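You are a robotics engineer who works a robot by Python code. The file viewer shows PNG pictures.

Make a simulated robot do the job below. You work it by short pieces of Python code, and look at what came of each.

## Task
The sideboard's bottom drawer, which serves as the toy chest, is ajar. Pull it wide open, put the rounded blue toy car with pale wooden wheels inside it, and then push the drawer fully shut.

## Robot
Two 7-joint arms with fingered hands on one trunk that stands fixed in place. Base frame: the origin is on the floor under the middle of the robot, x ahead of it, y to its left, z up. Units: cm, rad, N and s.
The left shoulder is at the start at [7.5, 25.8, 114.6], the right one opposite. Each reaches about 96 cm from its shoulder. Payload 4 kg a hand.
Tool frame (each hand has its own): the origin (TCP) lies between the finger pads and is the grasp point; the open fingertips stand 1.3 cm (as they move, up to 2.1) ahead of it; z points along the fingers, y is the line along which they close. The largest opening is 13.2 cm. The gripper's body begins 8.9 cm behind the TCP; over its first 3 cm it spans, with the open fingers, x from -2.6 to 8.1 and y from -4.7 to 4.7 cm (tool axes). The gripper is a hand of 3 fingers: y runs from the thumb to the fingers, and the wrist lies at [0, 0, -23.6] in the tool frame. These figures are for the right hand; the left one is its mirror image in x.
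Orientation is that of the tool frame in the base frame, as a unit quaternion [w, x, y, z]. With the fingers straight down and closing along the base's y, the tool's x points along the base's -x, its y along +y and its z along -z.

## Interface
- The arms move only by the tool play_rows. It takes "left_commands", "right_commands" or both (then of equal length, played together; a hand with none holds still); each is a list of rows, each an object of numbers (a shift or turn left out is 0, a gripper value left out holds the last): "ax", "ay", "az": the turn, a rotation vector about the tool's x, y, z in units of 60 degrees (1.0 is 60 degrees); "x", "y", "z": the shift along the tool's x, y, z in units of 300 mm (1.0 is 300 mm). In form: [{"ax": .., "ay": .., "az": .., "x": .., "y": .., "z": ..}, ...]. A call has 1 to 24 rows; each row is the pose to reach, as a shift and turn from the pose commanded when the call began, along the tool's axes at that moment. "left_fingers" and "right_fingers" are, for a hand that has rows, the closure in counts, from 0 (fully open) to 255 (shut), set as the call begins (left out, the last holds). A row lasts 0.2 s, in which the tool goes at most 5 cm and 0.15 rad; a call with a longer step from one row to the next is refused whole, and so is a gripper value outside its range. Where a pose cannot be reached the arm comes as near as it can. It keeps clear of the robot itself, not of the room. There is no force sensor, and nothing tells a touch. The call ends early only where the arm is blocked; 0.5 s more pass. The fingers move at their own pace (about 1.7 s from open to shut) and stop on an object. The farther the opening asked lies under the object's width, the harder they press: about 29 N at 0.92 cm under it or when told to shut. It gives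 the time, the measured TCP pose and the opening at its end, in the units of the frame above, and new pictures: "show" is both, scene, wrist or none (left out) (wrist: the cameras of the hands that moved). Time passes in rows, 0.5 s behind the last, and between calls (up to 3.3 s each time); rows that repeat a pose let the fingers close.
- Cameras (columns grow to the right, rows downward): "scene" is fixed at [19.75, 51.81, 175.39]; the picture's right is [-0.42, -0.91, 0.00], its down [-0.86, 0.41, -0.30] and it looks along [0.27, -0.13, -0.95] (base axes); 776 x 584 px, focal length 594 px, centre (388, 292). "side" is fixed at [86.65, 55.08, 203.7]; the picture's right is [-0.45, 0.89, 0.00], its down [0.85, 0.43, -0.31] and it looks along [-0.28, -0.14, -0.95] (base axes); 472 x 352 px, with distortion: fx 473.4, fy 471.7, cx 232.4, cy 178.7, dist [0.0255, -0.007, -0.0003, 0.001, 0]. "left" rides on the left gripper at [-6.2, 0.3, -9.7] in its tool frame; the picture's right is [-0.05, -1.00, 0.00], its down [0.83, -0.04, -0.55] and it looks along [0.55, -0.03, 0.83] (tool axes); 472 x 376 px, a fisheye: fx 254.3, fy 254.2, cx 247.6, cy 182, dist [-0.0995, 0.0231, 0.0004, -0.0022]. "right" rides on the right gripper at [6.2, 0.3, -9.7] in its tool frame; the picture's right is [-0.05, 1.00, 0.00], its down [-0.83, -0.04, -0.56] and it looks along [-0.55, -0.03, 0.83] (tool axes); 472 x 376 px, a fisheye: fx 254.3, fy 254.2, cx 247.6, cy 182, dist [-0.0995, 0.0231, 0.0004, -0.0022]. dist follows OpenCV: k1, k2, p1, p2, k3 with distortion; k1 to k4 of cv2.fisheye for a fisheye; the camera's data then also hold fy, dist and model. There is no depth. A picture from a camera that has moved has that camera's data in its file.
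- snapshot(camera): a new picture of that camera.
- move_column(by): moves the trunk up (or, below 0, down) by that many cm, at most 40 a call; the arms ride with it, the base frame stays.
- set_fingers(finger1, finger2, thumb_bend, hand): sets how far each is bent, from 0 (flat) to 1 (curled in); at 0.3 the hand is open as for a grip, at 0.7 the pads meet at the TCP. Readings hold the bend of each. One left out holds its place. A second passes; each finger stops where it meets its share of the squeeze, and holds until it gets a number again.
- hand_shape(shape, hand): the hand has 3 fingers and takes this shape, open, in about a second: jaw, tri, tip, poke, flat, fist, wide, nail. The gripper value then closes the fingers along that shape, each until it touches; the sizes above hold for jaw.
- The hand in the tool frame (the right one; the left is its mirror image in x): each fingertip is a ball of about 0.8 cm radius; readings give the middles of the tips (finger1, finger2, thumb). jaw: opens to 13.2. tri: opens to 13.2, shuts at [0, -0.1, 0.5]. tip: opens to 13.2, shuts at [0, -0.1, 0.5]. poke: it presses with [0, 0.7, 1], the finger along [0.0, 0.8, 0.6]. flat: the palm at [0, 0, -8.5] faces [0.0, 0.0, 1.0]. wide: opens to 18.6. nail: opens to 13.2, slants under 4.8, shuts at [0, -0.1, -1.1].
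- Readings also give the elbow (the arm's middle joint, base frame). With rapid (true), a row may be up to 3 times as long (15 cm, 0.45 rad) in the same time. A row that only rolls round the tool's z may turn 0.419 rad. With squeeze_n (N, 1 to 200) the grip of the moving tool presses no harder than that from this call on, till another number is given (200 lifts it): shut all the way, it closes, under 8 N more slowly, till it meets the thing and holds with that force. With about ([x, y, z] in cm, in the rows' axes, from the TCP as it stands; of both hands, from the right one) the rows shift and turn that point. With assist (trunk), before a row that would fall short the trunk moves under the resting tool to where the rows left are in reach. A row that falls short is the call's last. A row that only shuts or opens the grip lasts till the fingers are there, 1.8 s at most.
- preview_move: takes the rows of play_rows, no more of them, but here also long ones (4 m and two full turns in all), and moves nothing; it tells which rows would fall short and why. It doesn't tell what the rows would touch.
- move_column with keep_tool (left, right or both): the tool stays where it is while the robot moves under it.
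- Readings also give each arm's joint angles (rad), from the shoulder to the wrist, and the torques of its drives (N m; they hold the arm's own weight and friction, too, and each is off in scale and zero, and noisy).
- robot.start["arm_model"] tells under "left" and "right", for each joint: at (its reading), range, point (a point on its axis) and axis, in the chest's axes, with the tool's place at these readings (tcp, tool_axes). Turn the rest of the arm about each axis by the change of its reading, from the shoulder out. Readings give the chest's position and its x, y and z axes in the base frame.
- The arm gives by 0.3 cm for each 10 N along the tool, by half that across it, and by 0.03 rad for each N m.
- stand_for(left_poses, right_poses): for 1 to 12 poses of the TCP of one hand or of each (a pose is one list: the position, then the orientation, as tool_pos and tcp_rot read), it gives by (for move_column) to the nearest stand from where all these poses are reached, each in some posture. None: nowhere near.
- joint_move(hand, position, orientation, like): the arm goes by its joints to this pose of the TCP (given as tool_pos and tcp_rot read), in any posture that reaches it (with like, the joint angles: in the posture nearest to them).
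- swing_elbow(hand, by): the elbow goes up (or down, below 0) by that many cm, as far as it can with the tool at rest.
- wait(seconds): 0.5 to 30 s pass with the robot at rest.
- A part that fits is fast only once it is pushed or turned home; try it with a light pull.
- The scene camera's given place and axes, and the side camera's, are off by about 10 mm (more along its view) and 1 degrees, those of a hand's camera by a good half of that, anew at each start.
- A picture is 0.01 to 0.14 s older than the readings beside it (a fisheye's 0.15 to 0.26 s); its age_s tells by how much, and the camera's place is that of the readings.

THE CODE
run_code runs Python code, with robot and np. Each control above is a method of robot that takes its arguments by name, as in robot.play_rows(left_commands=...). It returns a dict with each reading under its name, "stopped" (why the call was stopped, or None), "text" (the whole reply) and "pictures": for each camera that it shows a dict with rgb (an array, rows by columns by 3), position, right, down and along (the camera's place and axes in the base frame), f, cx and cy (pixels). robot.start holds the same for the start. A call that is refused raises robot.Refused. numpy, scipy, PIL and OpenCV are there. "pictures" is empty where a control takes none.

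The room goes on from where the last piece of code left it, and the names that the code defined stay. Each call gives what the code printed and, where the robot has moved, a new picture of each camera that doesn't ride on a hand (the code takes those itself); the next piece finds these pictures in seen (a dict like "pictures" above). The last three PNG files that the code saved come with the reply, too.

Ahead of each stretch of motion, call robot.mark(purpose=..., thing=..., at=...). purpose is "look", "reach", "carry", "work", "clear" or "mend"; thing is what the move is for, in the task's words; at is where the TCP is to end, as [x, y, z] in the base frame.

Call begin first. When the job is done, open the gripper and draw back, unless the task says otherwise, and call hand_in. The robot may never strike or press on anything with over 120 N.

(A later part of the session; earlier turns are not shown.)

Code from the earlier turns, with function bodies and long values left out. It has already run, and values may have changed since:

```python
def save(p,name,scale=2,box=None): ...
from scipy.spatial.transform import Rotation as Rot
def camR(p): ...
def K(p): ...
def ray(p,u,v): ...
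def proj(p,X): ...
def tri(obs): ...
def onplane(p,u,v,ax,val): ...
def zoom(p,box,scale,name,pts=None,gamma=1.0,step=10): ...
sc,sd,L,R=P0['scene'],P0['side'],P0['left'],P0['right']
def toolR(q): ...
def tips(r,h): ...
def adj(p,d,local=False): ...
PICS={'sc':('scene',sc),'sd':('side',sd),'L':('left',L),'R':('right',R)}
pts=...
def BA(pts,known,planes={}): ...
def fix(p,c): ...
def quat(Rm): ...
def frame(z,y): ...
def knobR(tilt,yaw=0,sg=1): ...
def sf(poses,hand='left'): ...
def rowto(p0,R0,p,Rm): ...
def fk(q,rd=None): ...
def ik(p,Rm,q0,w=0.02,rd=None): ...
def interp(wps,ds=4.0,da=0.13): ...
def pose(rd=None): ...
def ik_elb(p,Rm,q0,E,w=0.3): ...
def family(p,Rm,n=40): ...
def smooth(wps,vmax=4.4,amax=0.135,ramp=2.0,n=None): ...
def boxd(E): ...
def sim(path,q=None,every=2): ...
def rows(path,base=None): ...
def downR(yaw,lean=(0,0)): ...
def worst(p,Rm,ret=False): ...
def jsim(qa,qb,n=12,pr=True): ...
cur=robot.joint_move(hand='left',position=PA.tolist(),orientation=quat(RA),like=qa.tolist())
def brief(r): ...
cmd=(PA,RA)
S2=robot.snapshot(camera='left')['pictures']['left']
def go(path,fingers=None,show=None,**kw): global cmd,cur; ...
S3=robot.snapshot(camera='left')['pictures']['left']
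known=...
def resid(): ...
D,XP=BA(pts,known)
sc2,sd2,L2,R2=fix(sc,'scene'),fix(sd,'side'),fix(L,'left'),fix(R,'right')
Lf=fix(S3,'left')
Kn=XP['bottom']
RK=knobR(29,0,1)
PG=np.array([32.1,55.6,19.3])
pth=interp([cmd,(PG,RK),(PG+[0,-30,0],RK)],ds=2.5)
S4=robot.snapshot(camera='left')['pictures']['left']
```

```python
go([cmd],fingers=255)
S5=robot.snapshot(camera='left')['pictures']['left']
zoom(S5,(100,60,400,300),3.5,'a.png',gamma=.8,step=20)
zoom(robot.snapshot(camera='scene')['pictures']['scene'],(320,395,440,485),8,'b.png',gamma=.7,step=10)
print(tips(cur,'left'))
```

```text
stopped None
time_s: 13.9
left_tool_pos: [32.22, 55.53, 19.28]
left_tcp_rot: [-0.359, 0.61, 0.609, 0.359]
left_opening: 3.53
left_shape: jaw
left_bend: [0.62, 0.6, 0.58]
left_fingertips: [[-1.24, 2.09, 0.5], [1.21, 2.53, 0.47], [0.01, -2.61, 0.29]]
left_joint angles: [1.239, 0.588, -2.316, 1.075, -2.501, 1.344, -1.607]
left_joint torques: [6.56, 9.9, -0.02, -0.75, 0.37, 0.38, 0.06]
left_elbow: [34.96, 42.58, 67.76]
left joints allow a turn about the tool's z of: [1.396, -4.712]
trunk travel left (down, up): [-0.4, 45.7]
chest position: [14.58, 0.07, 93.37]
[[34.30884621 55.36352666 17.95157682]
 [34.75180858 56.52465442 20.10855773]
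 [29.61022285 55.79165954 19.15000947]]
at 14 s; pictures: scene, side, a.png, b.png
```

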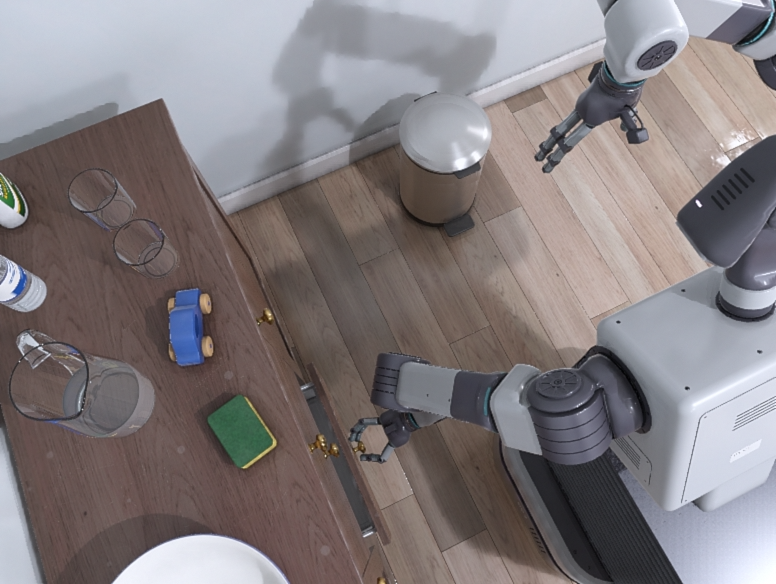

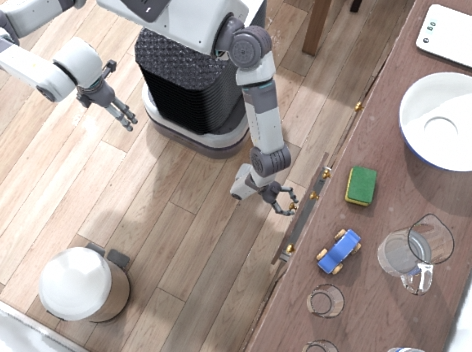

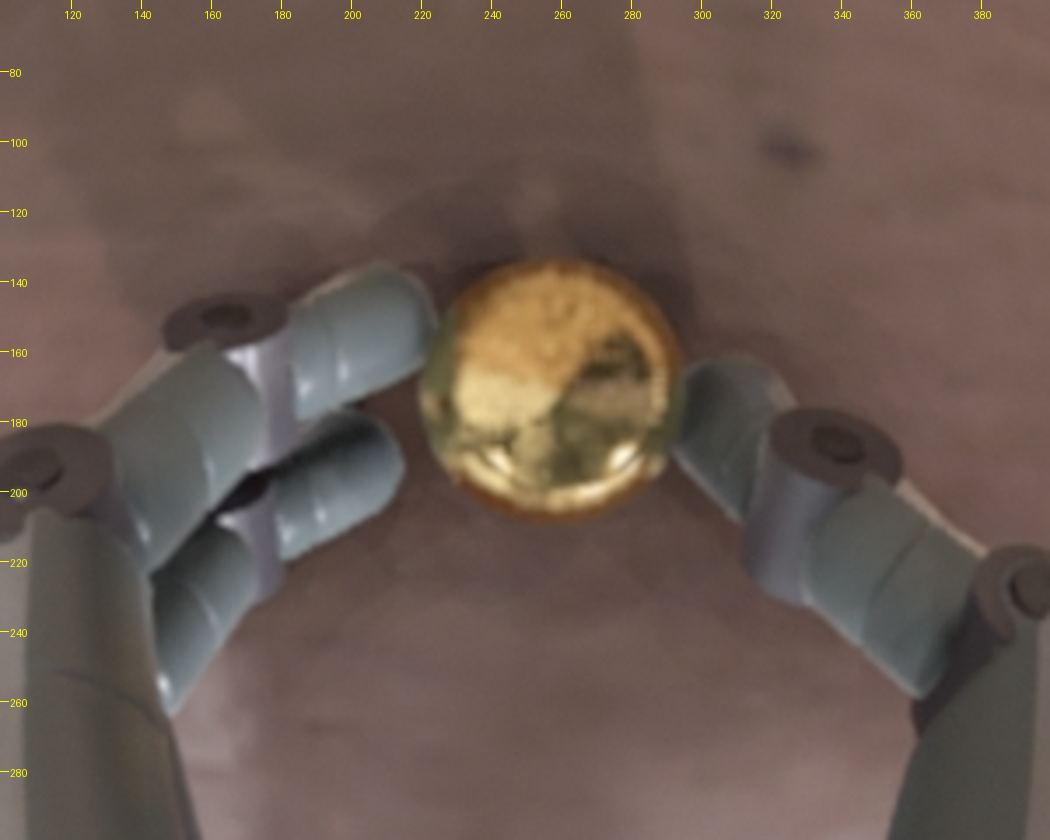

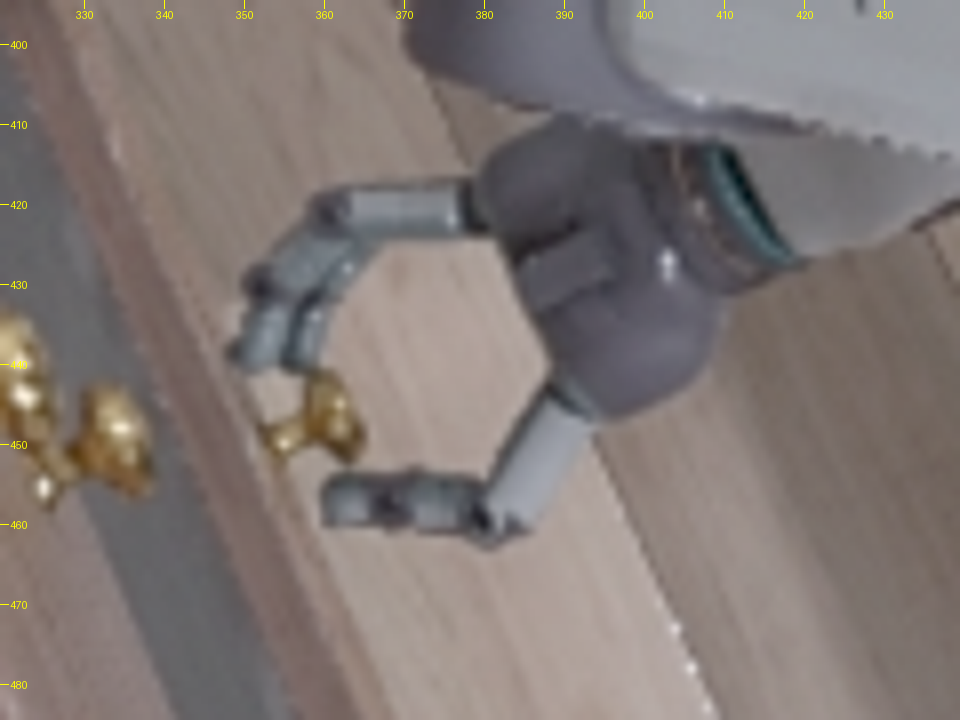

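```python
robot.mark(purpose='work',thing="the bottom drawer",at=(PG+[0,-18,0]).tolist())
go(smooth([cmd,(PG+[0,-18,0],RK)],vmax=1.6,ramp=4))
S6=robot.snapshot(camera='left')['pictures']['left']
zoom(S6,(100,60,400,300),3.5,'a.png',gamma=.8,step=20)
SC6=robot.snapshot(camera='scene')['pictures']['scene']
zoom(SC6,(280,310,520,584),4,'b.png',gamma=.7,step=20)
SD6=robot.snapshot(camera='side')['pictures']['side']
zoom(SD6,(200,110,350,280),6,'c.png',gamma=.7,step=10)
```

```text
stopped None
time_s: 17.4
left_tool_pos: [32.1, 37.62, 19.25]
left_tcp_rot: [-0.359, 0.61, 0.609, 0.359]
left_opening: 0.01
left_shape: jaw
left_bend: [0.74, 0.74, 0.74]
left_fingertips: [[-1.15, 0.0, 0.33], [1.17, 0.02, 0.35], [-0.01, -0.13, 0.17]]
left_joint angles: [1.197, 0.312, -2.231, 1.066, -2.403, 1.599, -1.562]
left_joint torques: [7.1, 2.45, 2.41, 2.28, 0.44, 0.25, 0.02]
left_elbow: [36.46, 34.04, 64.33]
left joints allow a turn about the tool's z of: [1.396, -4.712]
trunk travel left (down, up): [-0.4, 45.7]
chest position: [14.51, 0.03, 93.37]
at 17 s; pictures: scene, side, a.png, b.png, c.png
```

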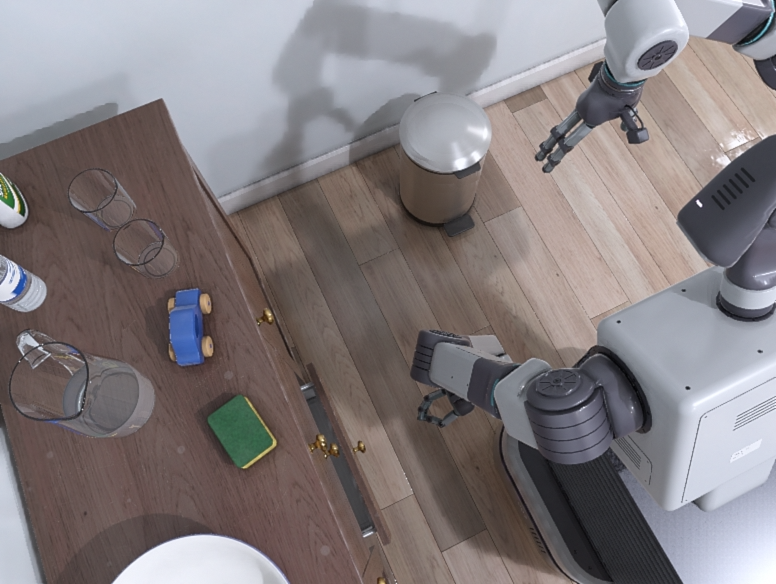

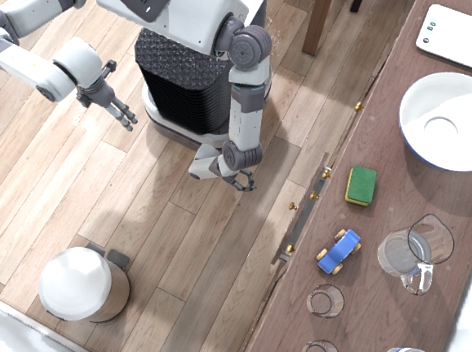

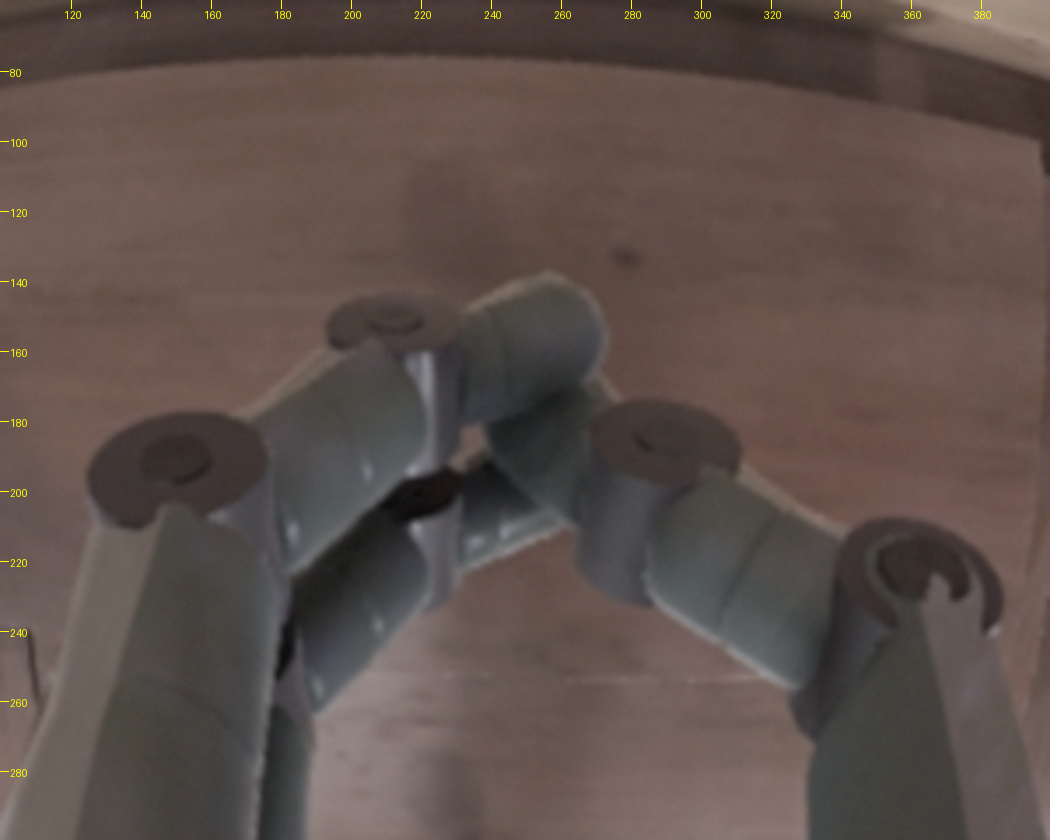

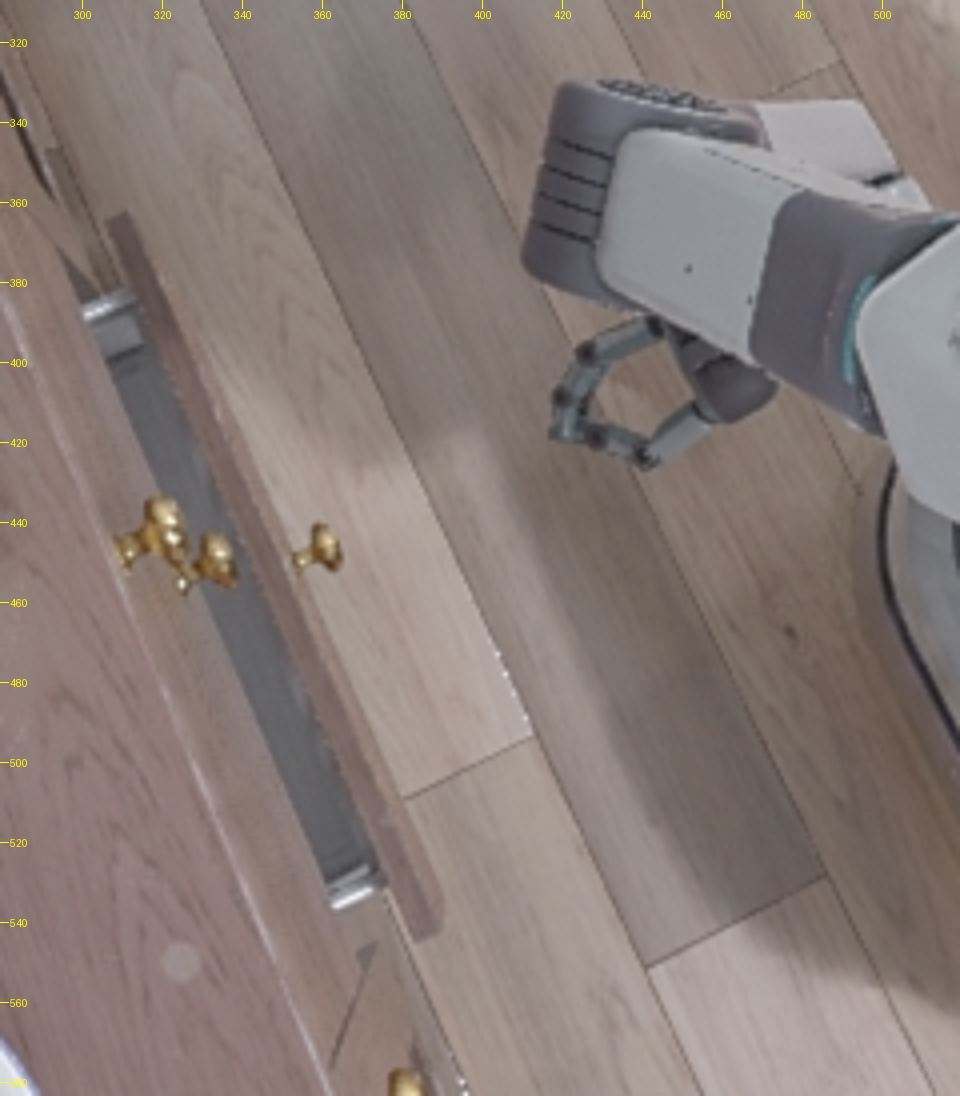

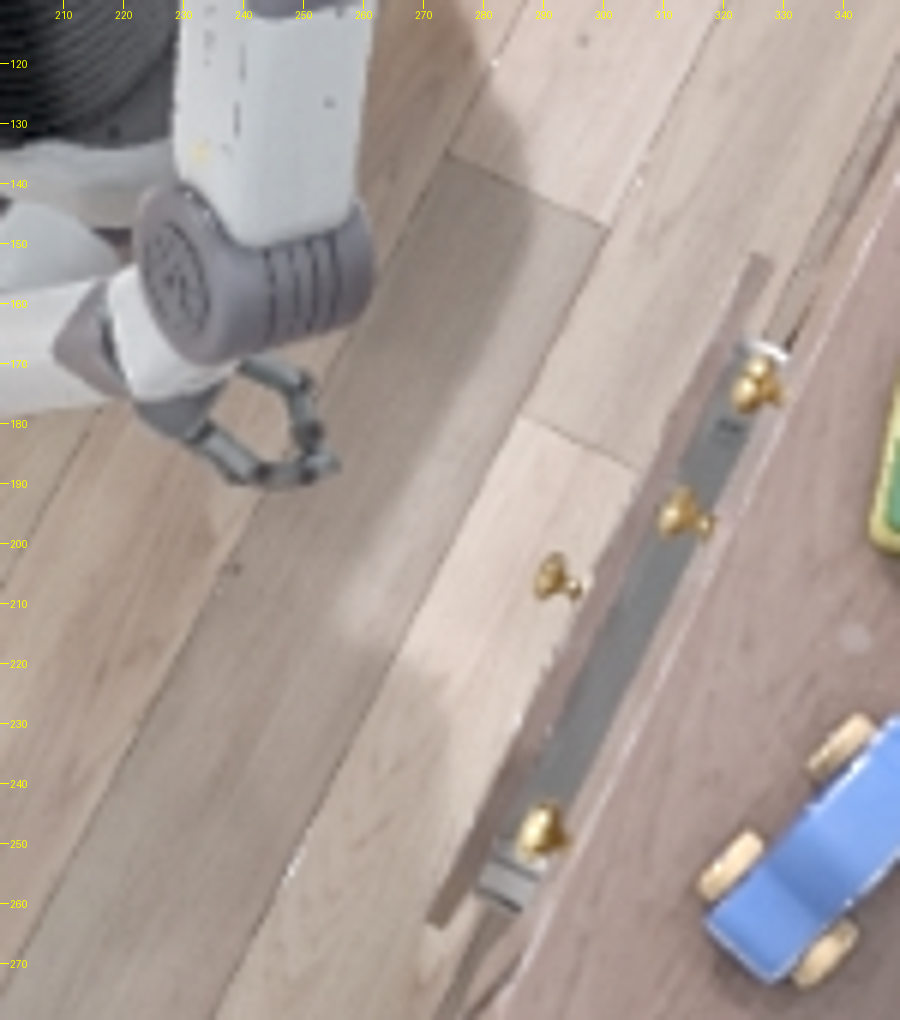

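```python
def intool(p,rd,u,v,xt):
    o,d=ray(fix(p,'left'),u,v);Rt=toolR(rd[1]);o=Rt.T@(o-rd[0]);d=Rt.T@d
    return (o+d*(xt-o[0])/d[0]).round(2)
rdS6=(np.array(cur['left_tool_pos']),cur['left_tcp_rot'])
for nm,lst in [('.3',[(94,157),(77,202)]),('.5',[(129,154),(84,201)]),('.54',[(138,152),(92,198)]),('.62',[(164,150.5),(109,194)]),('.74',[(212.5,151),(149.5,191)])]:
    print(nm,[intool(S6,rdS6,u,v,-2.15) for u,v in lst])
for nm,lst in [('th.3',[(401,190),(409,232)]),('th.5',[(362,187),(412,235)]),('th.58',[(339,186),(394,228)]),('th.74',[(290,185),(362,222)])]:
    print(nm,[intool(S6,rdS6,u,v,-1.0) for u,v in lst])
print('disc dia',[intool(S6,rdS6,u,v,-2.15) for u,v in [(193,153),(231,151),(124,195),(176,190)]])
for uv in [(311,362.5),(305.7,365),(390,541),(383.5,544.5)]: print('front top',onplane(sc2,*uv,2,30.5))
for uv in [(300.5,389),(313,412),(350,505),(362,535)]: print('cab edge',onplane(sc2,*uv,2,30.8))
S2f=fix(S2,'left')
for uv in [(203.5,172.5),(199.5,178),(191.5,188),(355,270),(370,265)]: print(onplane(S2f,*uv,2,30.5))
```

```text
.3 [array([-2.15,  6.67, -2.16]), array([-2.15,  5.69, -5.11])]
.5 [array([-2.15,  4.99, -1.9 ]), array([-2.15,  5.42, -5.02])]
.54 [array([-2.15,  4.64, -1.73]), array([-2.15,  5.18, -4.83])]
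.62 [array([-2.15,  3.54, -1.58]), array([-2.15,  4.61, -4.56])]
.74 [array([-2.15,  1.6 , -1.53]), array([-2.15,  3.24, -4.27])]
th.3 [array([-1.  , -7.1 , -1.94]), array([-1.  , -5.9 , -4.77])]
th.5 [array([-1.  , -4.8 , -1.82]), array([-1.  , -5.97, -4.94])]
th.58 [array([-1.  , -3.64, -1.82]), array([-1.  , -5.23, -4.49])]
th.74 [array([-1.  , -1.47, -1.9 ]), array([-1.  , -3.88, -4.09])]
disc dia [array([-2.15,  2.32, -1.74]), array([-2.15,  0.9 , -1.47]), array([-2.15,  4.04, -4.55]), array([-2.15,  2.41, -4.14])]
front top [54.76 57.77 30.5 ]
front top [54.75 59.2  30.5 ]
front top [ 9.51 57.55 30.5 ]
front top [ 9.47 59.19 30.5 ]
cab edge [49.76 62.62 30.8 ]
cab edge [43.36 62.03 30.8 ]
cab edge [20.33 62.57 30.8 ]
cab edge [13.35 62.73 30.8 ]
[54.69 57.74 30.5 ]
[54.55 59.65 30.5 ]
[54.37 63.69 30.5 ]
[ 8.53 63.08 30.5 ]
[ 9.35 57.76 30.5 ]
at 17 s; pictures: none, as the robot has not moved
```

```python
def hookR(t):
    t=np.radians(t);return frame([0,np.cos(t),-np.sin(t)],[0,np.sin(t),np.cos(t)])
RH=hookR(58);PH=np.array([38,58.1,27.4])
Rmid=Rot.from_matrix(cmd[1])*Rot.from_rotvec(0.6*(Rot.from_matrix(cmd[1]).inv()*Rot.from_matrix(RH)).as_rotvec())
path1=smooth([cmd,([36,47,30],Rmid.as_matrix()),([38,56.5,33.5],RH)],vmax=4,amax=.14)
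path2=interp([path1[-1],([38,58.1,33],RH),(PH,RH)],ds=2)
pull=interp([(PH,RH),(PH+[0,-28,0],RH)],ds=4.8)
print(len(path1),len(path2),len(pull))
sim(path1+path2+pull)
allp=path1[1::2]+[path1[-1]]+path2+pull
print(robot.preview_move(left_commands=rows(allp))['text'])
```

```text
14 4 6
0 [32.2 37.9 19.7] q [ 1.2   0.33 -2.22  1.07 -2.4   1.59 -1.55] e0.00 elb [37. 34. 65.] wr [32. 17. 31.] clear 27.3 worst 22.7
2 [33.3 39.8 22.7] q [ 1.3   0.48 -2.19  1.27 -2.4   1.58 -1.34] e0.00 elb [38. 39. 68.] wr [35. 20. 36.] clear 22.4 worst 18.2
4 [34.4 42.3 25.9] q [ 1.38  0.66 -2.15  1.47 -2.42  1.55 -1.14] e0.00 elb [38. 45. 72.] wr [37. 24. 40.] clear 17.0 worst 13.8
6 [35.4 45.1 28.6] q [ 1.45  0.85 -2.11  1.62 -2.45  1.49 -0.97] e0.00 elb [36. 49. 76.] wr [38. 28. 45.] clear 12.1 worst 9.9
8 [36.4 48.4 30.8] q [ 1.5   1.04 -2.07  1.73 -2.48  1.39 -0.83] e0.00 elb [33. 54. 79.] wr [39. 33. 48.] clear 7.9 worst 6.7
10 [37.2 52.3 32.3] q [ 1.53  1.22 -2.04  1.78 -2.51  1.25 -0.7 ] e0.00 elb [29. 57. 83.] wr [39. 38. 51.] clear 6.0 worst 4.4
12 [37.9 56.  33.4] q [ 1.54  1.36 -2.01  1.8  -2.53  1.11 -0.59] e0.00 elb [25. 58. 85.] wr [38. 43. 53.] clear 6.8 worst 3.8
14 [38.  58.1 33. ] q [ 1.54  1.39 -2.01  1.75 -2.52  1.05 -0.6 ] e0.00 elb [24. 58. 86.] wr [38. 46. 53.] clear 7.0 worst 3.9
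16 [38.  58.1 29.3] q [ 1.48  1.28 -2.02  1.64 -2.53  0.99 -0.54] e0.00 elb [27. 57. 83.] wr [38. 46. 49.] clear 5.7 worst 4.0
18 [38.  53.4 27.4] q [ 1.44  1.17 -2.02  1.64 -2.55  1.06 -0.43] e0.00 elb [29. 56. 81.] wr [38. 41. 47.] clear 5.9 worst 5.1
20 [38.  44.1 27.4] q [ 1.41  1.02 -1.99  1.72 -2.55  1.24 -0.3 ] e0.00 elb [32. 53. 78.] wr [38. 32. 47.] clear 8.5 worst 7.5
22 [38.  34.8 27.4] q [ 1.38  0.83 -1.95  1.72 -2.52  1.4  -0.19] e0.00 elb [36. 49. 74.] wr [38. 22. 47.] clear 12.9 worst 11.4
23 [38.  30.1 27.4] q [ 1.36  0.72 -1.92  1.7  -2.5   1.47 -0.15] e0.00 elb [37. 46. 72.] wr [38. 18. 47.] clear 15.7 worst 14.1
every row is in reach
left fingertips at the last pose, as now bent (base frame): [[39.2, 30.3, 27.1], [36.8, 30.3, 27.1], [38.0, 30.1, 27.3]]
at 17 s; pictures: scene, side
```

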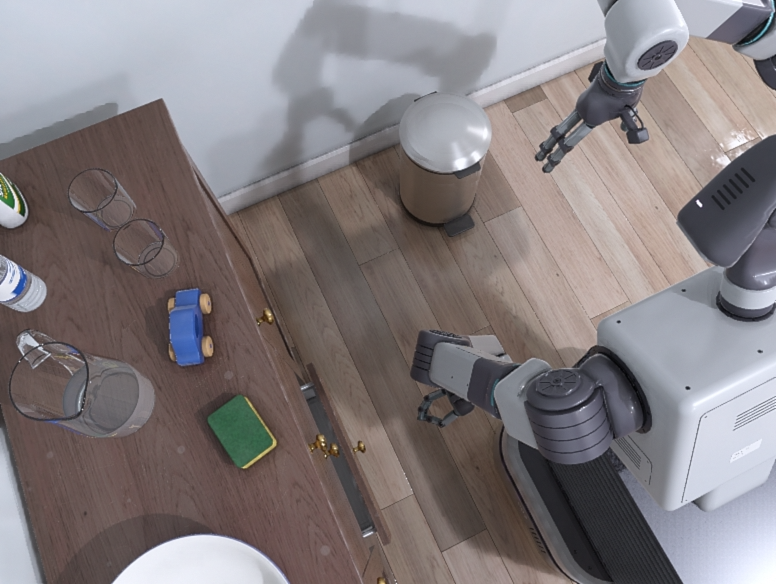

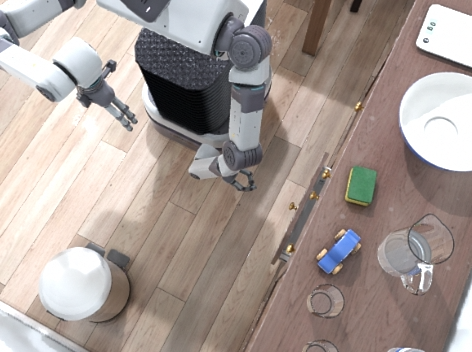

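```python
real=cur
def fake(up):
    f=up/18.;a=0.535+(0.201-0.535)*f
    d=dict(real);d['chest position']=(np.array([14.5,0.05,93.4])*(1-f)+np.array([4.0,.2,115.3])*f).tolist()
    d['chest axes']=[[np.cos(a),0,-np.sin(a)],[0,1,0],[np.sin(a),0,np.cos(a)]]
    return d
for up,x,t in [(6,42,54),(8,40,55),(8,44,55),(10,40,56)]:
    cur=fake(up);print('up',up,x,t)
    RH=hookR(t);PH=np.array([x,58.1,27.4])
    st=(cmd[0]+[0,0,up],cmd[1])
    pth=interp([st,([x,58.1,33],RH),(PH,RH),(PH+[0,-28,0],RH)],ds=4.8)
    sim(pth,every=4)
    print('   min worst',min(worst(p,Rm) for p,Rm in pth))
cur=real
```

```text
up 6 42 54
0 [32.9 39.2 25.9] q [ 1.1   0.31 -2.2   0.94 -2.38  1.5  -1.57] e0.00 elb [34. 34. 72.] wr [33. 19. 38.] clear 27.9 worst 24.0
4 [35.9 45.5 28.3] q [ 1.21  0.57 -2.12  1.15 -2.4   1.38 -1.21] e0.00 elb [34. 42. 77.] wr [38. 27. 43.] clear 19.6 worst 16.8
8 [39.  51.8 30.6] q [ 1.28  0.83 -2.03  1.28 -2.43  1.21 -0.89] e0.00 elb [32. 49. 82.] wr [41. 36. 48.] clear 13.0 worst 11.2
12 [42.  58.1 33. ] q [ 1.3   1.04 -1.94  1.33 -2.46  1.01 -0.6 ] e0.00 elb [29. 54. 86.] wr [42. 44. 52.] clear 10.4 worst 7.9
16 [42.  48.8 27.4] q [ 1.21  0.79 -1.92  1.21 -2.48  1.08 -0.47] e0.00 elb [32. 48. 80.] wr [42. 35. 47.] clear 13.7 worst 12.6
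20 [42.  30.1 27.4] q [ 1.18  0.48 -1.88  1.2  -2.47  1.35 -0.31] e0.00 elb [35. 39. 76.] wr [42. 16. 47.] clear 22.8 worst 21.4
   min worst 7.854292825310981
up 8 40 55
0 [32.7 39.2 27.7] q [ 1.05  0.28 -2.19  0.87 -2.37  1.48 -1.6 ] e0.00 elb [32. 33. 75.] wr [33. 19. 40.] clear 28.7 worst 25.0
4 [35.1 45.5 29.5] q [ 1.15  0.54 -2.11  1.07 -2.39  1.35 -1.23] e0.00 elb [33. 41. 79.] wr [37. 27. 44.] clear 20.6 worst 17.9
8 [37.6 51.8 31.2] q [ 1.21  0.79 -2.03  1.2  -2.42  1.17 -0.9 ] e0.00 elb [31. 48. 83.] wr [39. 36. 49.] clear 14.3 worst 12.2
12 [40.  58.1 33. ] q [ 1.21  1.   -1.94  1.25 -2.46  0.95 -0.59] e0.00 elb [28. 53. 87.] wr [40. 45. 52.] clear 11.7 worst 9.1
16 [40.  48.8 27.4] q [ 1.12  0.75 -1.92  1.11 -2.48  1.01 -0.47] e0.00 elb [30. 47. 81.] wr [40. 35. 47.] clear 15.0 worst 13.9
20 [40.  30.1 27.4] q [ 1.1   0.44 -1.88  1.12 -2.48  1.28 -0.32] e0.00 elb [33. 38. 77.] wr [40. 17. 47.] clear 23.9 worst 22.5
   min worst 9.054946066823636
up 8 44 55
0 [33.  39.2 27.7] q [ 1.05  0.28 -2.19  0.87 -2.37  1.47 -1.61] e0.00 elb [32. 33. 75.] wr [34. 19. 40.] clear 28.8 worst 25.1
4 [36.7 45.5 29.5] q [ 1.16  0.53 -2.1   1.04 -2.37  1.34 -1.26] e0.00 elb [34. 40. 79.] wr [39. 27. 44.] clear 21.0 worst 18.4
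8 [40.3 51.8 31.2] q [ 1.22  0.75 -2.01  1.13 -2.39  1.16 -0.96] e0.00 elb [32. 47. 83.] wr [42. 36. 49.] clear 15.1 worst 13.1
12 [44.  58.1 33. ] q [ 1.23  0.94 -1.9   1.14 -2.39  0.94 -0.68] e0.00 elb [29. 51. 86.] wr [44. 45. 52.] clear 12.3 worst 10.1
16 [44.  48.8 27.4] q [ 1.14  0.69 -1.89  1.   -2.42  0.99 -0.56] e0.00 elb [32. 45. 81.] wr [44. 35. 47.] clear 16.5 worst 15.5
20 [44.  30.1 27.4] q [ 1.13  0.4  -1.86  1.   -2.43  1.25 -0.4 ] e0.00 elb [35. 36. 77.] wr [44. 17. 47.] clear 25.4 worst 24.2
   min worst 10.057855756722125
up 10 40 56
0 [32.7 39.2 29.6] q [ 1.    0.25 -2.18  0.8  -2.37  1.45 -1.64] e0.00 elb [31. 32. 77.] wr [33. 19. 42.] clear 29.7 worst 26.2
4 [35.1 45.5 30.7] q [ 1.09  0.5  -2.1   0.98 -2.37  1.31 -1.27] e0.00 elb [32. 40. 81.] wr [37. 27. 46.] clear 21.9 worst 19.3
8 [37.6 51.8 31.9] q [ 1.14  0.73 -2.01  1.08 -2.39  1.11 -0.95] e0.00 elb [30. 46. 84.] wr [40. 36. 49.] clear 16.1 worst 13.8
12 [40.  58.1 33. ] q [ 1.13  0.92 -1.91  1.11 -2.41  0.88 -0.63] e0.00 elb [28. 51. 88.] wr [40. 45. 53.] clear 13.3 worst 10.9
16 [40.  48.8 27.4] q [ 1.04  0.67 -1.89  0.95 -2.44  0.93 -0.53] e0.00 elb [30. 44. 82.] wr [40. 36. 47.] clear 17.3 worst 16.1
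20 [40.  30.1 27.4] q [ 1.04  0.38 -1.87  0.96 -2.46  1.2  -0.37] e0.00 elb [32. 36. 79.] wr [40. 17. 47.] clear 26.0 worst 24.7
   min worst 10.891613355348339
at 17 s; pictures: none, as the robot has not moved
```

```python
RH=hookR(56);PH=np.array([42,58.1,27.4])
robot.mark(purpose='mend',thing="the bottom drawer's front, after the knob slipped",at=PH.tolist())
cur=robot.move_column(by=8);brief(cur)
cmd=pose()
path1=smooth([cmd,([38,48,32.5],(Rot.from_matrix(cmd[1])*Rot.from_rotvec(0.62*(Rot.from_matrix(cmd[1]).inv()*Rot.from_matrix(RH)).as_rotvec())).as_matrix()),([42,58.0,33.5],RH)],vmax=4,amax=.14)
print(len(path1));sim(path1+interp([path1[-1],(PH,RH),(PH+[0,-28,0],RH)],ds=4.8),every=3)
print(robot.preview_move(left_commands=rows(path1+interp([path1[-1],(PH,RH),(PH+[0,-28,0],RH)],ds=4.8)))['text'])
```

```text
stopped None
time_s: 18.9
left_tool_pos: [32.27, 37.48, 27.13]
left_tcp_rot: [-0.359, 0.61, 0.608, 0.359]
left_opening: 0.01
left_shape: jaw
left_bend: [0.74, 0.74, 0.74]
left_fingertips: [[-1.15, 0.0, 0.33], [1.17, 0.02, 0.35], [-0.01, -0.13, 0.17]]
left_joint angles: [1.025, 0.171, -2.323, 0.771, -2.271, 1.457, -1.681]
left_joint torques: [7.48, 1.05, 1.41, 0.39, 0.16, 0.23, 0.03]
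left_elbow: [31.71, 29.38, 74.01]
trunk travel left (down, up): [-8.4, 37.7]
chest position: [9.59, 0.09, 103.57]
14
0 [32.5 37.8 27.3] q [ 1.03  0.18 -2.31  0.76 -2.27  1.44 -1.67] e0.00 elb [32. 29. 74.] wr [33. 17. 39.] clear 32.1 worst 27.4
3 [34.5 41.1 29.7] q [ 1.16  0.37 -2.26  0.99 -2.26  1.39 -1.35] e0.00 elb [35. 36. 78.] wr [36. 22. 43.] clear 25.8 worst 21.4
6 [36.8 45.5 31.8] q [ 1.26  0.58 -2.21  1.16 -2.29  1.29 -1.06] e0.00 elb [35. 42. 82.] wr [39. 28. 48.] clear 19.5 worst 15.9
9 [39.3 51.2 33. ] q [ 1.3   0.78 -2.15  1.23 -2.33  1.12 -0.81] e0.00 elb [33. 48. 86.] wr [41. 36. 51.] clear 15.1 worst 11.7
12 [41.8 57.4 33.5] q [ 1.3   0.93 -2.08  1.2  -2.35  0.91 -0.62] e0.00 elb [30. 51. 88.] wr [42. 44. 53.] clear 13.3 worst 9.7
15 [42.  58.1 27.4] q [ 1.15  0.76 -2.03  0.88 -2.29  0.77 -0.65] e0.00 elb [31. 47. 83.] wr [42. 45. 47.] clear 14.7 worst 13.1
18 [42.  44.1 27.4] q [ 1.18  0.62 -2.04  1.06 -2.36  1.01 -0.43] e0.00 elb [33. 43. 81.] wr [42. 31. 47.] clear 18.4 worst 16.4
21 [42.  30.1 27.4] q [ 1.16  0.39 -2.    1.03 -2.35  1.2  -0.33] e0.00 elb [35. 36. 79.] wr [42. 17. 47.] clear 25.6 worst 23.4
every row is in reach
left fingertips at the last pose, as now bent (base frame): [[43.0, 30.4, 27.3], [40.6, 30.4, 27.3], [41.8, 30.2, 27.5]]
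at 19 s; pictures: scene, side
```

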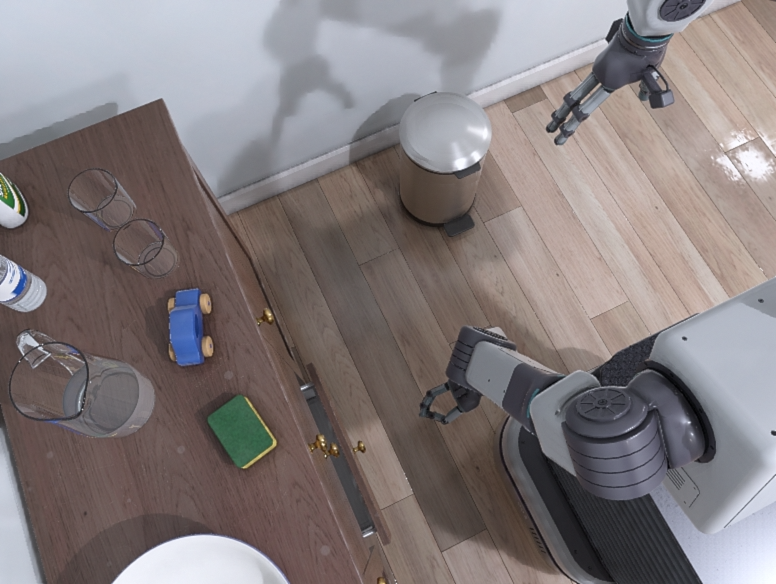

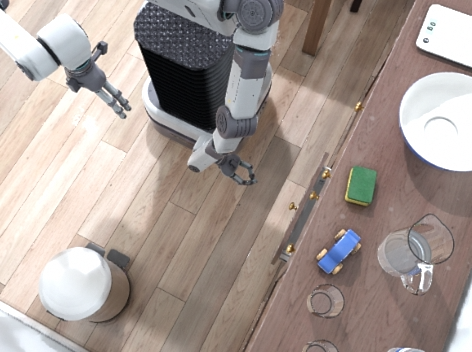

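```python
go(path1,fingers=168)
S7=robot.snapshot(camera='left')['pictures']['left'];T7=tips(cur,'left');print(T7)
lines=np.array([[x,y,30.5] for x in [30,34,38,42,46] for y in [57.7,59.4,62.65]])
zoom(S7,(0,0,472,376),2.5,'a.png',gamma=.7,step=20,pts=proj(fix(S7,'left'),lines))
SC7=robot.snapshot(camera='scene')['pictures']['scene']
zoom(SC7,(290,360,410,460),8,'b.png',gamma=.7,step=10,pts=proj(sc2,T7))
```

```text
stopped None
time_s: 22.2
left_tool_pos: [41.82, 58.16, 33.75]
left_tcp_rot: [0.0, -0.003, 0.957, 0.291]
left_opening: 4.58
left_shape: jaw
left_bend: [0.56, 0.56, 0.56]
left_fingertips: [[-1.16, 3.12, 0.51], [1.15, 3.02, 0.47], [0.01, -3.07, 0.37]]
left_joint angles: [1.272, 0.977, -2.007, 1.227, -2.384, 0.916, -0.613]
left_joint torques: [9.12, 10.36, 4.44, -0.63, -0.04, -0.07, 0.03]
left_elbow: [28.82, 52.3, 88.42]
left joints allow a turn about the tool's z of: [2.443, -3.84]
trunk travel left (down, up): [-8.4, 37.7]
chest position: [9.43, 0.2, 103.73]
[[42.96118376 61.04237994 35.06517509]
 [40.65186901 60.92378498 35.03870578]
 [41.82697295 55.81562845 31.7336237 ]]
at 22 s; pictures: scene, side, a.png, b.png
```

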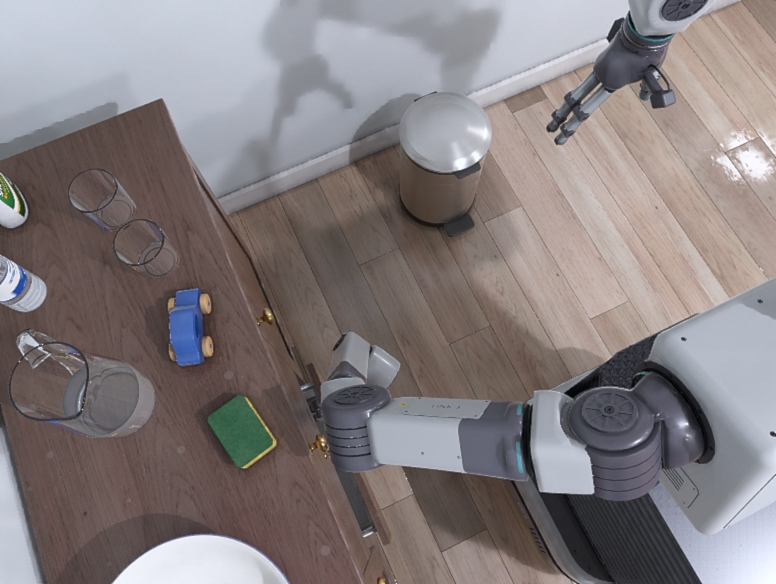

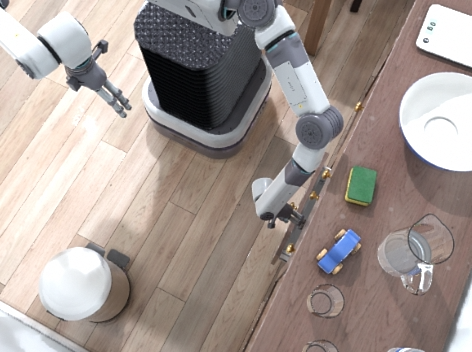

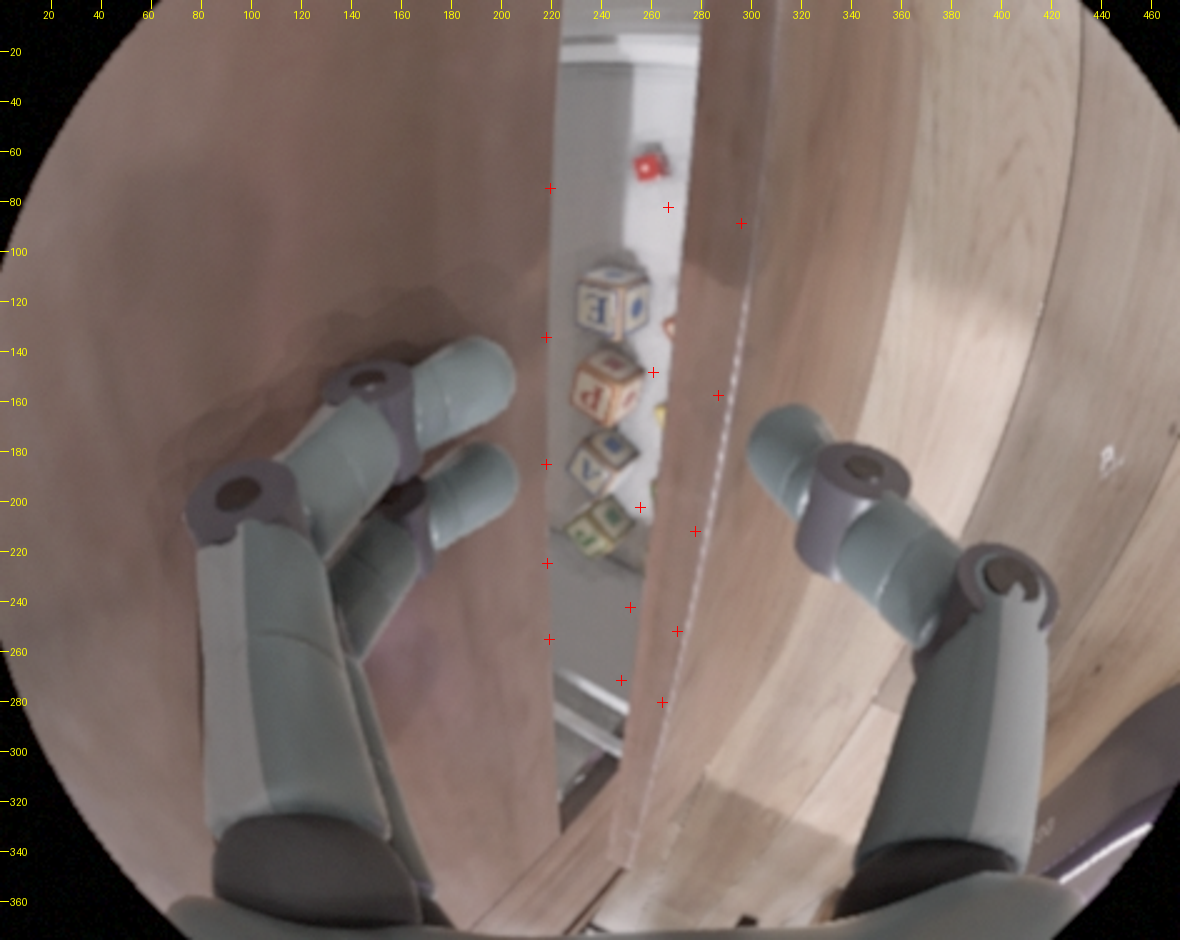

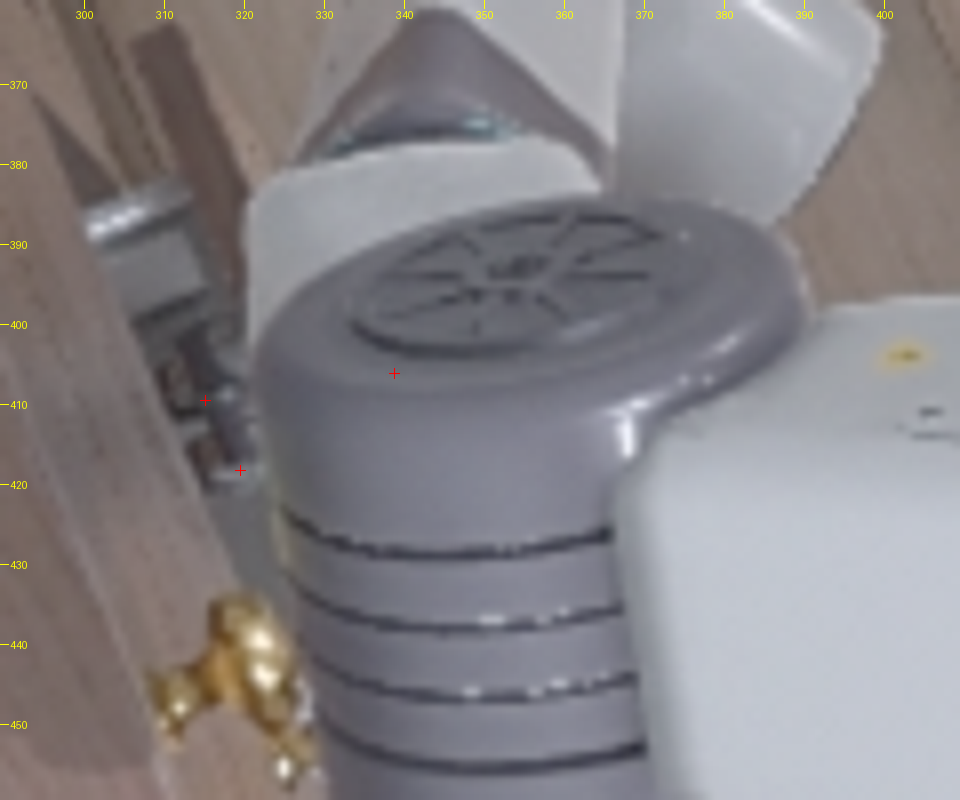

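```python
PH=np.array([42,57.8,27.1])
go(smooth([cmd,(PH,RH)],vmax=2,ramp=2))
print(tips(cur,'left'))
if cur['stopped'] is None and np.linalg.norm(np.array(cur['left_tool_pos'])-PH)<0.7:
    go([cmd],fingers=255);print(tips(cur,'left'))
S8=robot.snapshot(camera='left')['pictures']['left']
zoom(S8,(0,0,472,376),2.5,'a.png',gamma=.7,step=20)
```

```text
stopped None
time_s: 23.9
left_tool_pos: [41.79, 57.85, 27.3]
left_tcp_rot: [0.0, -0.003, 0.957, 0.291]
left_opening: 4.58
left_shape: jaw
left_bend: [0.56, 0.56, 0.56]
left_fingertips: [[-1.16, 3.12, 0.51], [1.15, 3.02, 0.47], [0.01, -3.07, 0.37]]
left_joint angles: [1.124, 0.787, -1.97, 0.908, -2.335, 0.789, -0.644]
left_joint torques: [9.39, 12.25, 2.94, -1.54, -0.14, -0.05, 0.06]
left_elbow: [29.67, 47.73, 82.74]
left joints allow a turn about the tool's z of: [2.443, -4.014]
trunk travel left (down, up): [-8.4, 37.7]
chest position: [9.42, 0.19, 103.73]
[[42.93118376 60.73237994 28.61517509]
 [40.62186901 60.61378498 28.58870578]
 [41.79697295 55.50562845 25.2836237 ]]
stopped None
time_s: 26.4
left_tool_pos: [41.81, 57.87, 27.28]
left_tcp_rot: [0.0, -0.002, 0.958, 0.287]
left_opening: 2.12
left_shape: jaw
left_bend: [0.63, 0.63, 0.66]
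left_fingertips: [[-1.2, 2.08, 0.46], [1.15, 2.01, 0.48], [-0.03, -1.24, 0.19]]
left_joint angles: [1.126, 0.794, -1.97, 0.913, -2.33, 0.782, -0.651]
left_joint torques: [9.91, 12.09, 3.45, -1.64, 0.0, 0.27, -0.01]
left_elbow: [29.74, 47.97, 82.8]
left joints allow a turn about the tool's z of: [2.443, -4.014]
trunk travel left (down, up): [-8.4, 37.7]
chest position: [9.46, 0.24, 103.72]
[[43.00149293 59.8648887  28.0407652 ]
 [40.65175697 59.80841171 27.98287491]
 [41.8445327  56.93883717 26.43955769]]
at 26 s; pictures: scene, side, a.png
```

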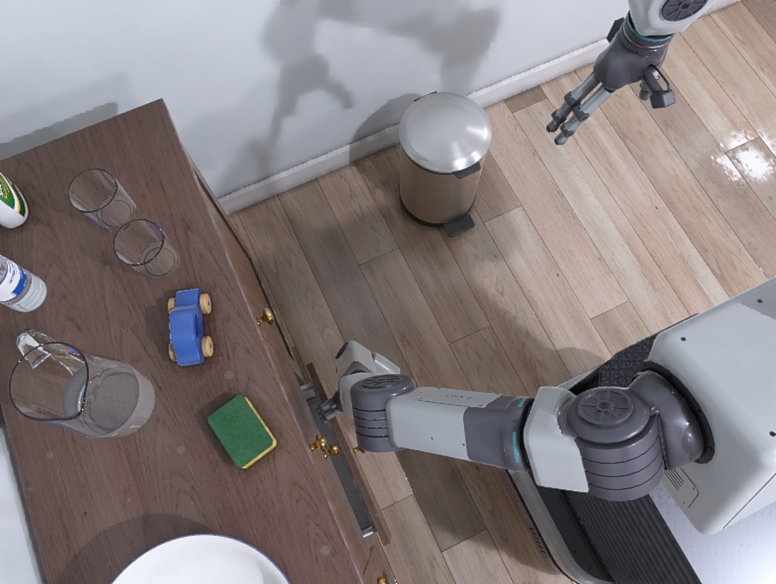

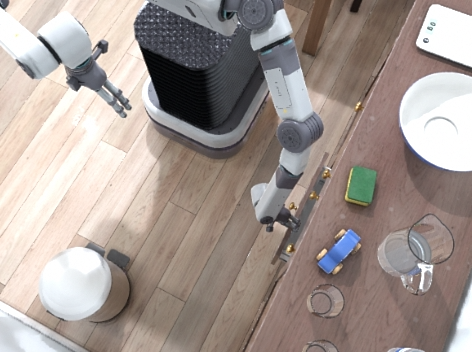

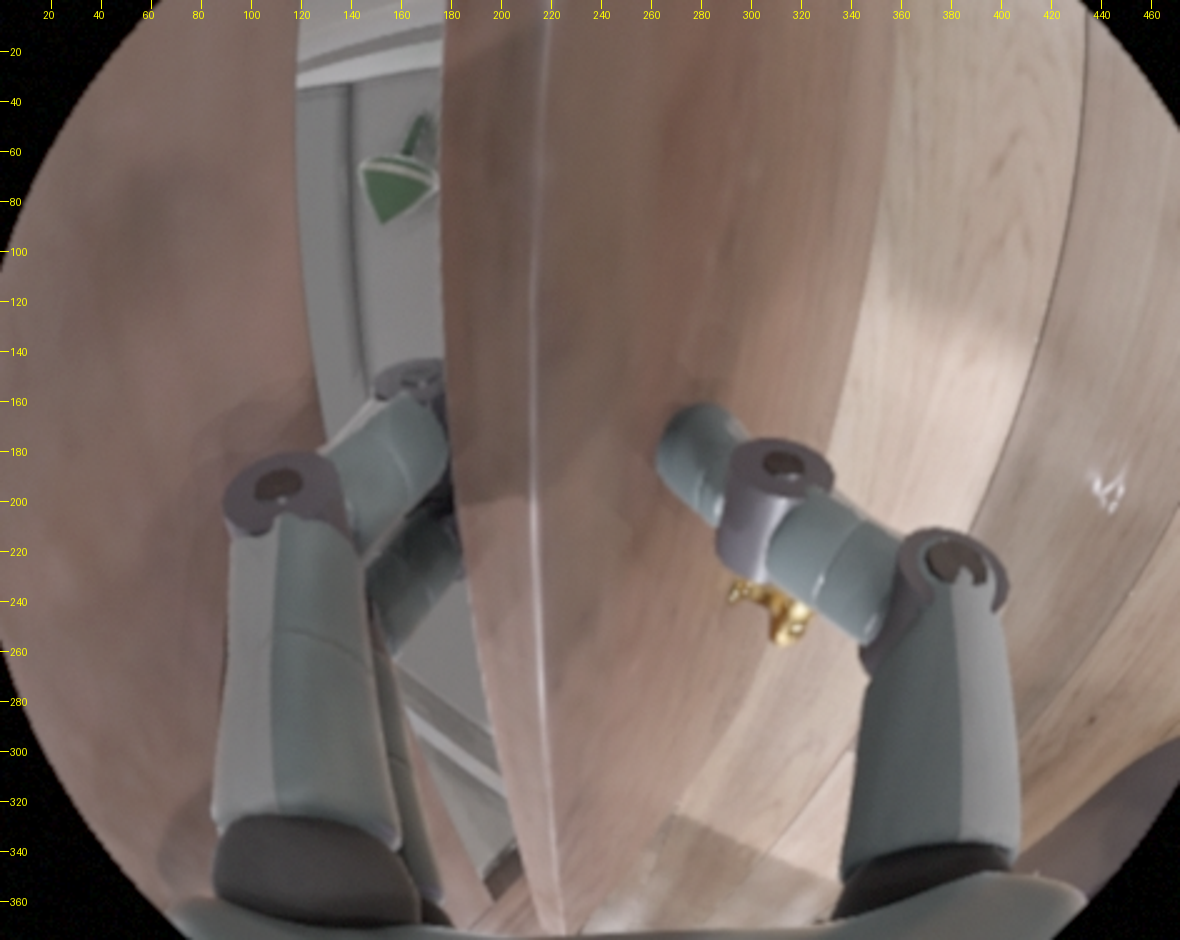

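```python
S8f=fix(S8,'left')
print('back bottom',[onplane(S8f,u,v,2,9.5) for u,v in [(139.5,40),(141,90),(144,140)]])
robot.mark(purpose='work',thing="the bottom drawer",at=(PH+[0,-16,0]).tolist())
go(smooth([cmd,(PH+[0,-16,0],RH)],vmax=1.5,ramp=4));print(tips(cur,'left'))
S9=robot.snapshot(camera='left')['pictures']['left']
zoom(S9,(0,0,472,376),2.5,'a.png',gamma=.7,step=20)
```

```text
back bottom [array([48.82, 93.71,  9.5 ]), array([38.59, 93.48,  9.5 ]), array([27.75, 94.  ,  9.5 ])]
stopped None
time_s: 29.7
left_tool_pos: [41.81, 42.43, 27.23]
left_tcp_rot: [0.0, -0.002, 0.958, 0.287]
left_opening: 2.0
left_shape: jaw
left_bend: [0.62, 0.62, 0.67]
left_fingertips: [[-1.17, 2.1, 0.5], [1.22, 2.1, 0.56], [-0.03, -1.08, 0.14]]
left_joint angles: [1.145, 0.635, -1.957, 1.096, -2.419, 1.061, -0.424]
left_joint torques: [11.01, -0.11, 6.63, 5.63, 1.28, -0.36, 0.03]
left_elbow: [32.35, 43.72, 81.18]
left joints allow a turn about the tool's z of: [2.618, -3.665]
trunk travel left (down, up): [-8.4, 37.7]
chest position: [9.48, 0.22, 103.72]
[[42.97137062 44.46347195 27.96831571]
 [40.58132087 44.48730373 27.91545529]
 [41.84397706 41.60499059 26.51929259]]
at 30 s; pictures: scene, side, a.png
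```

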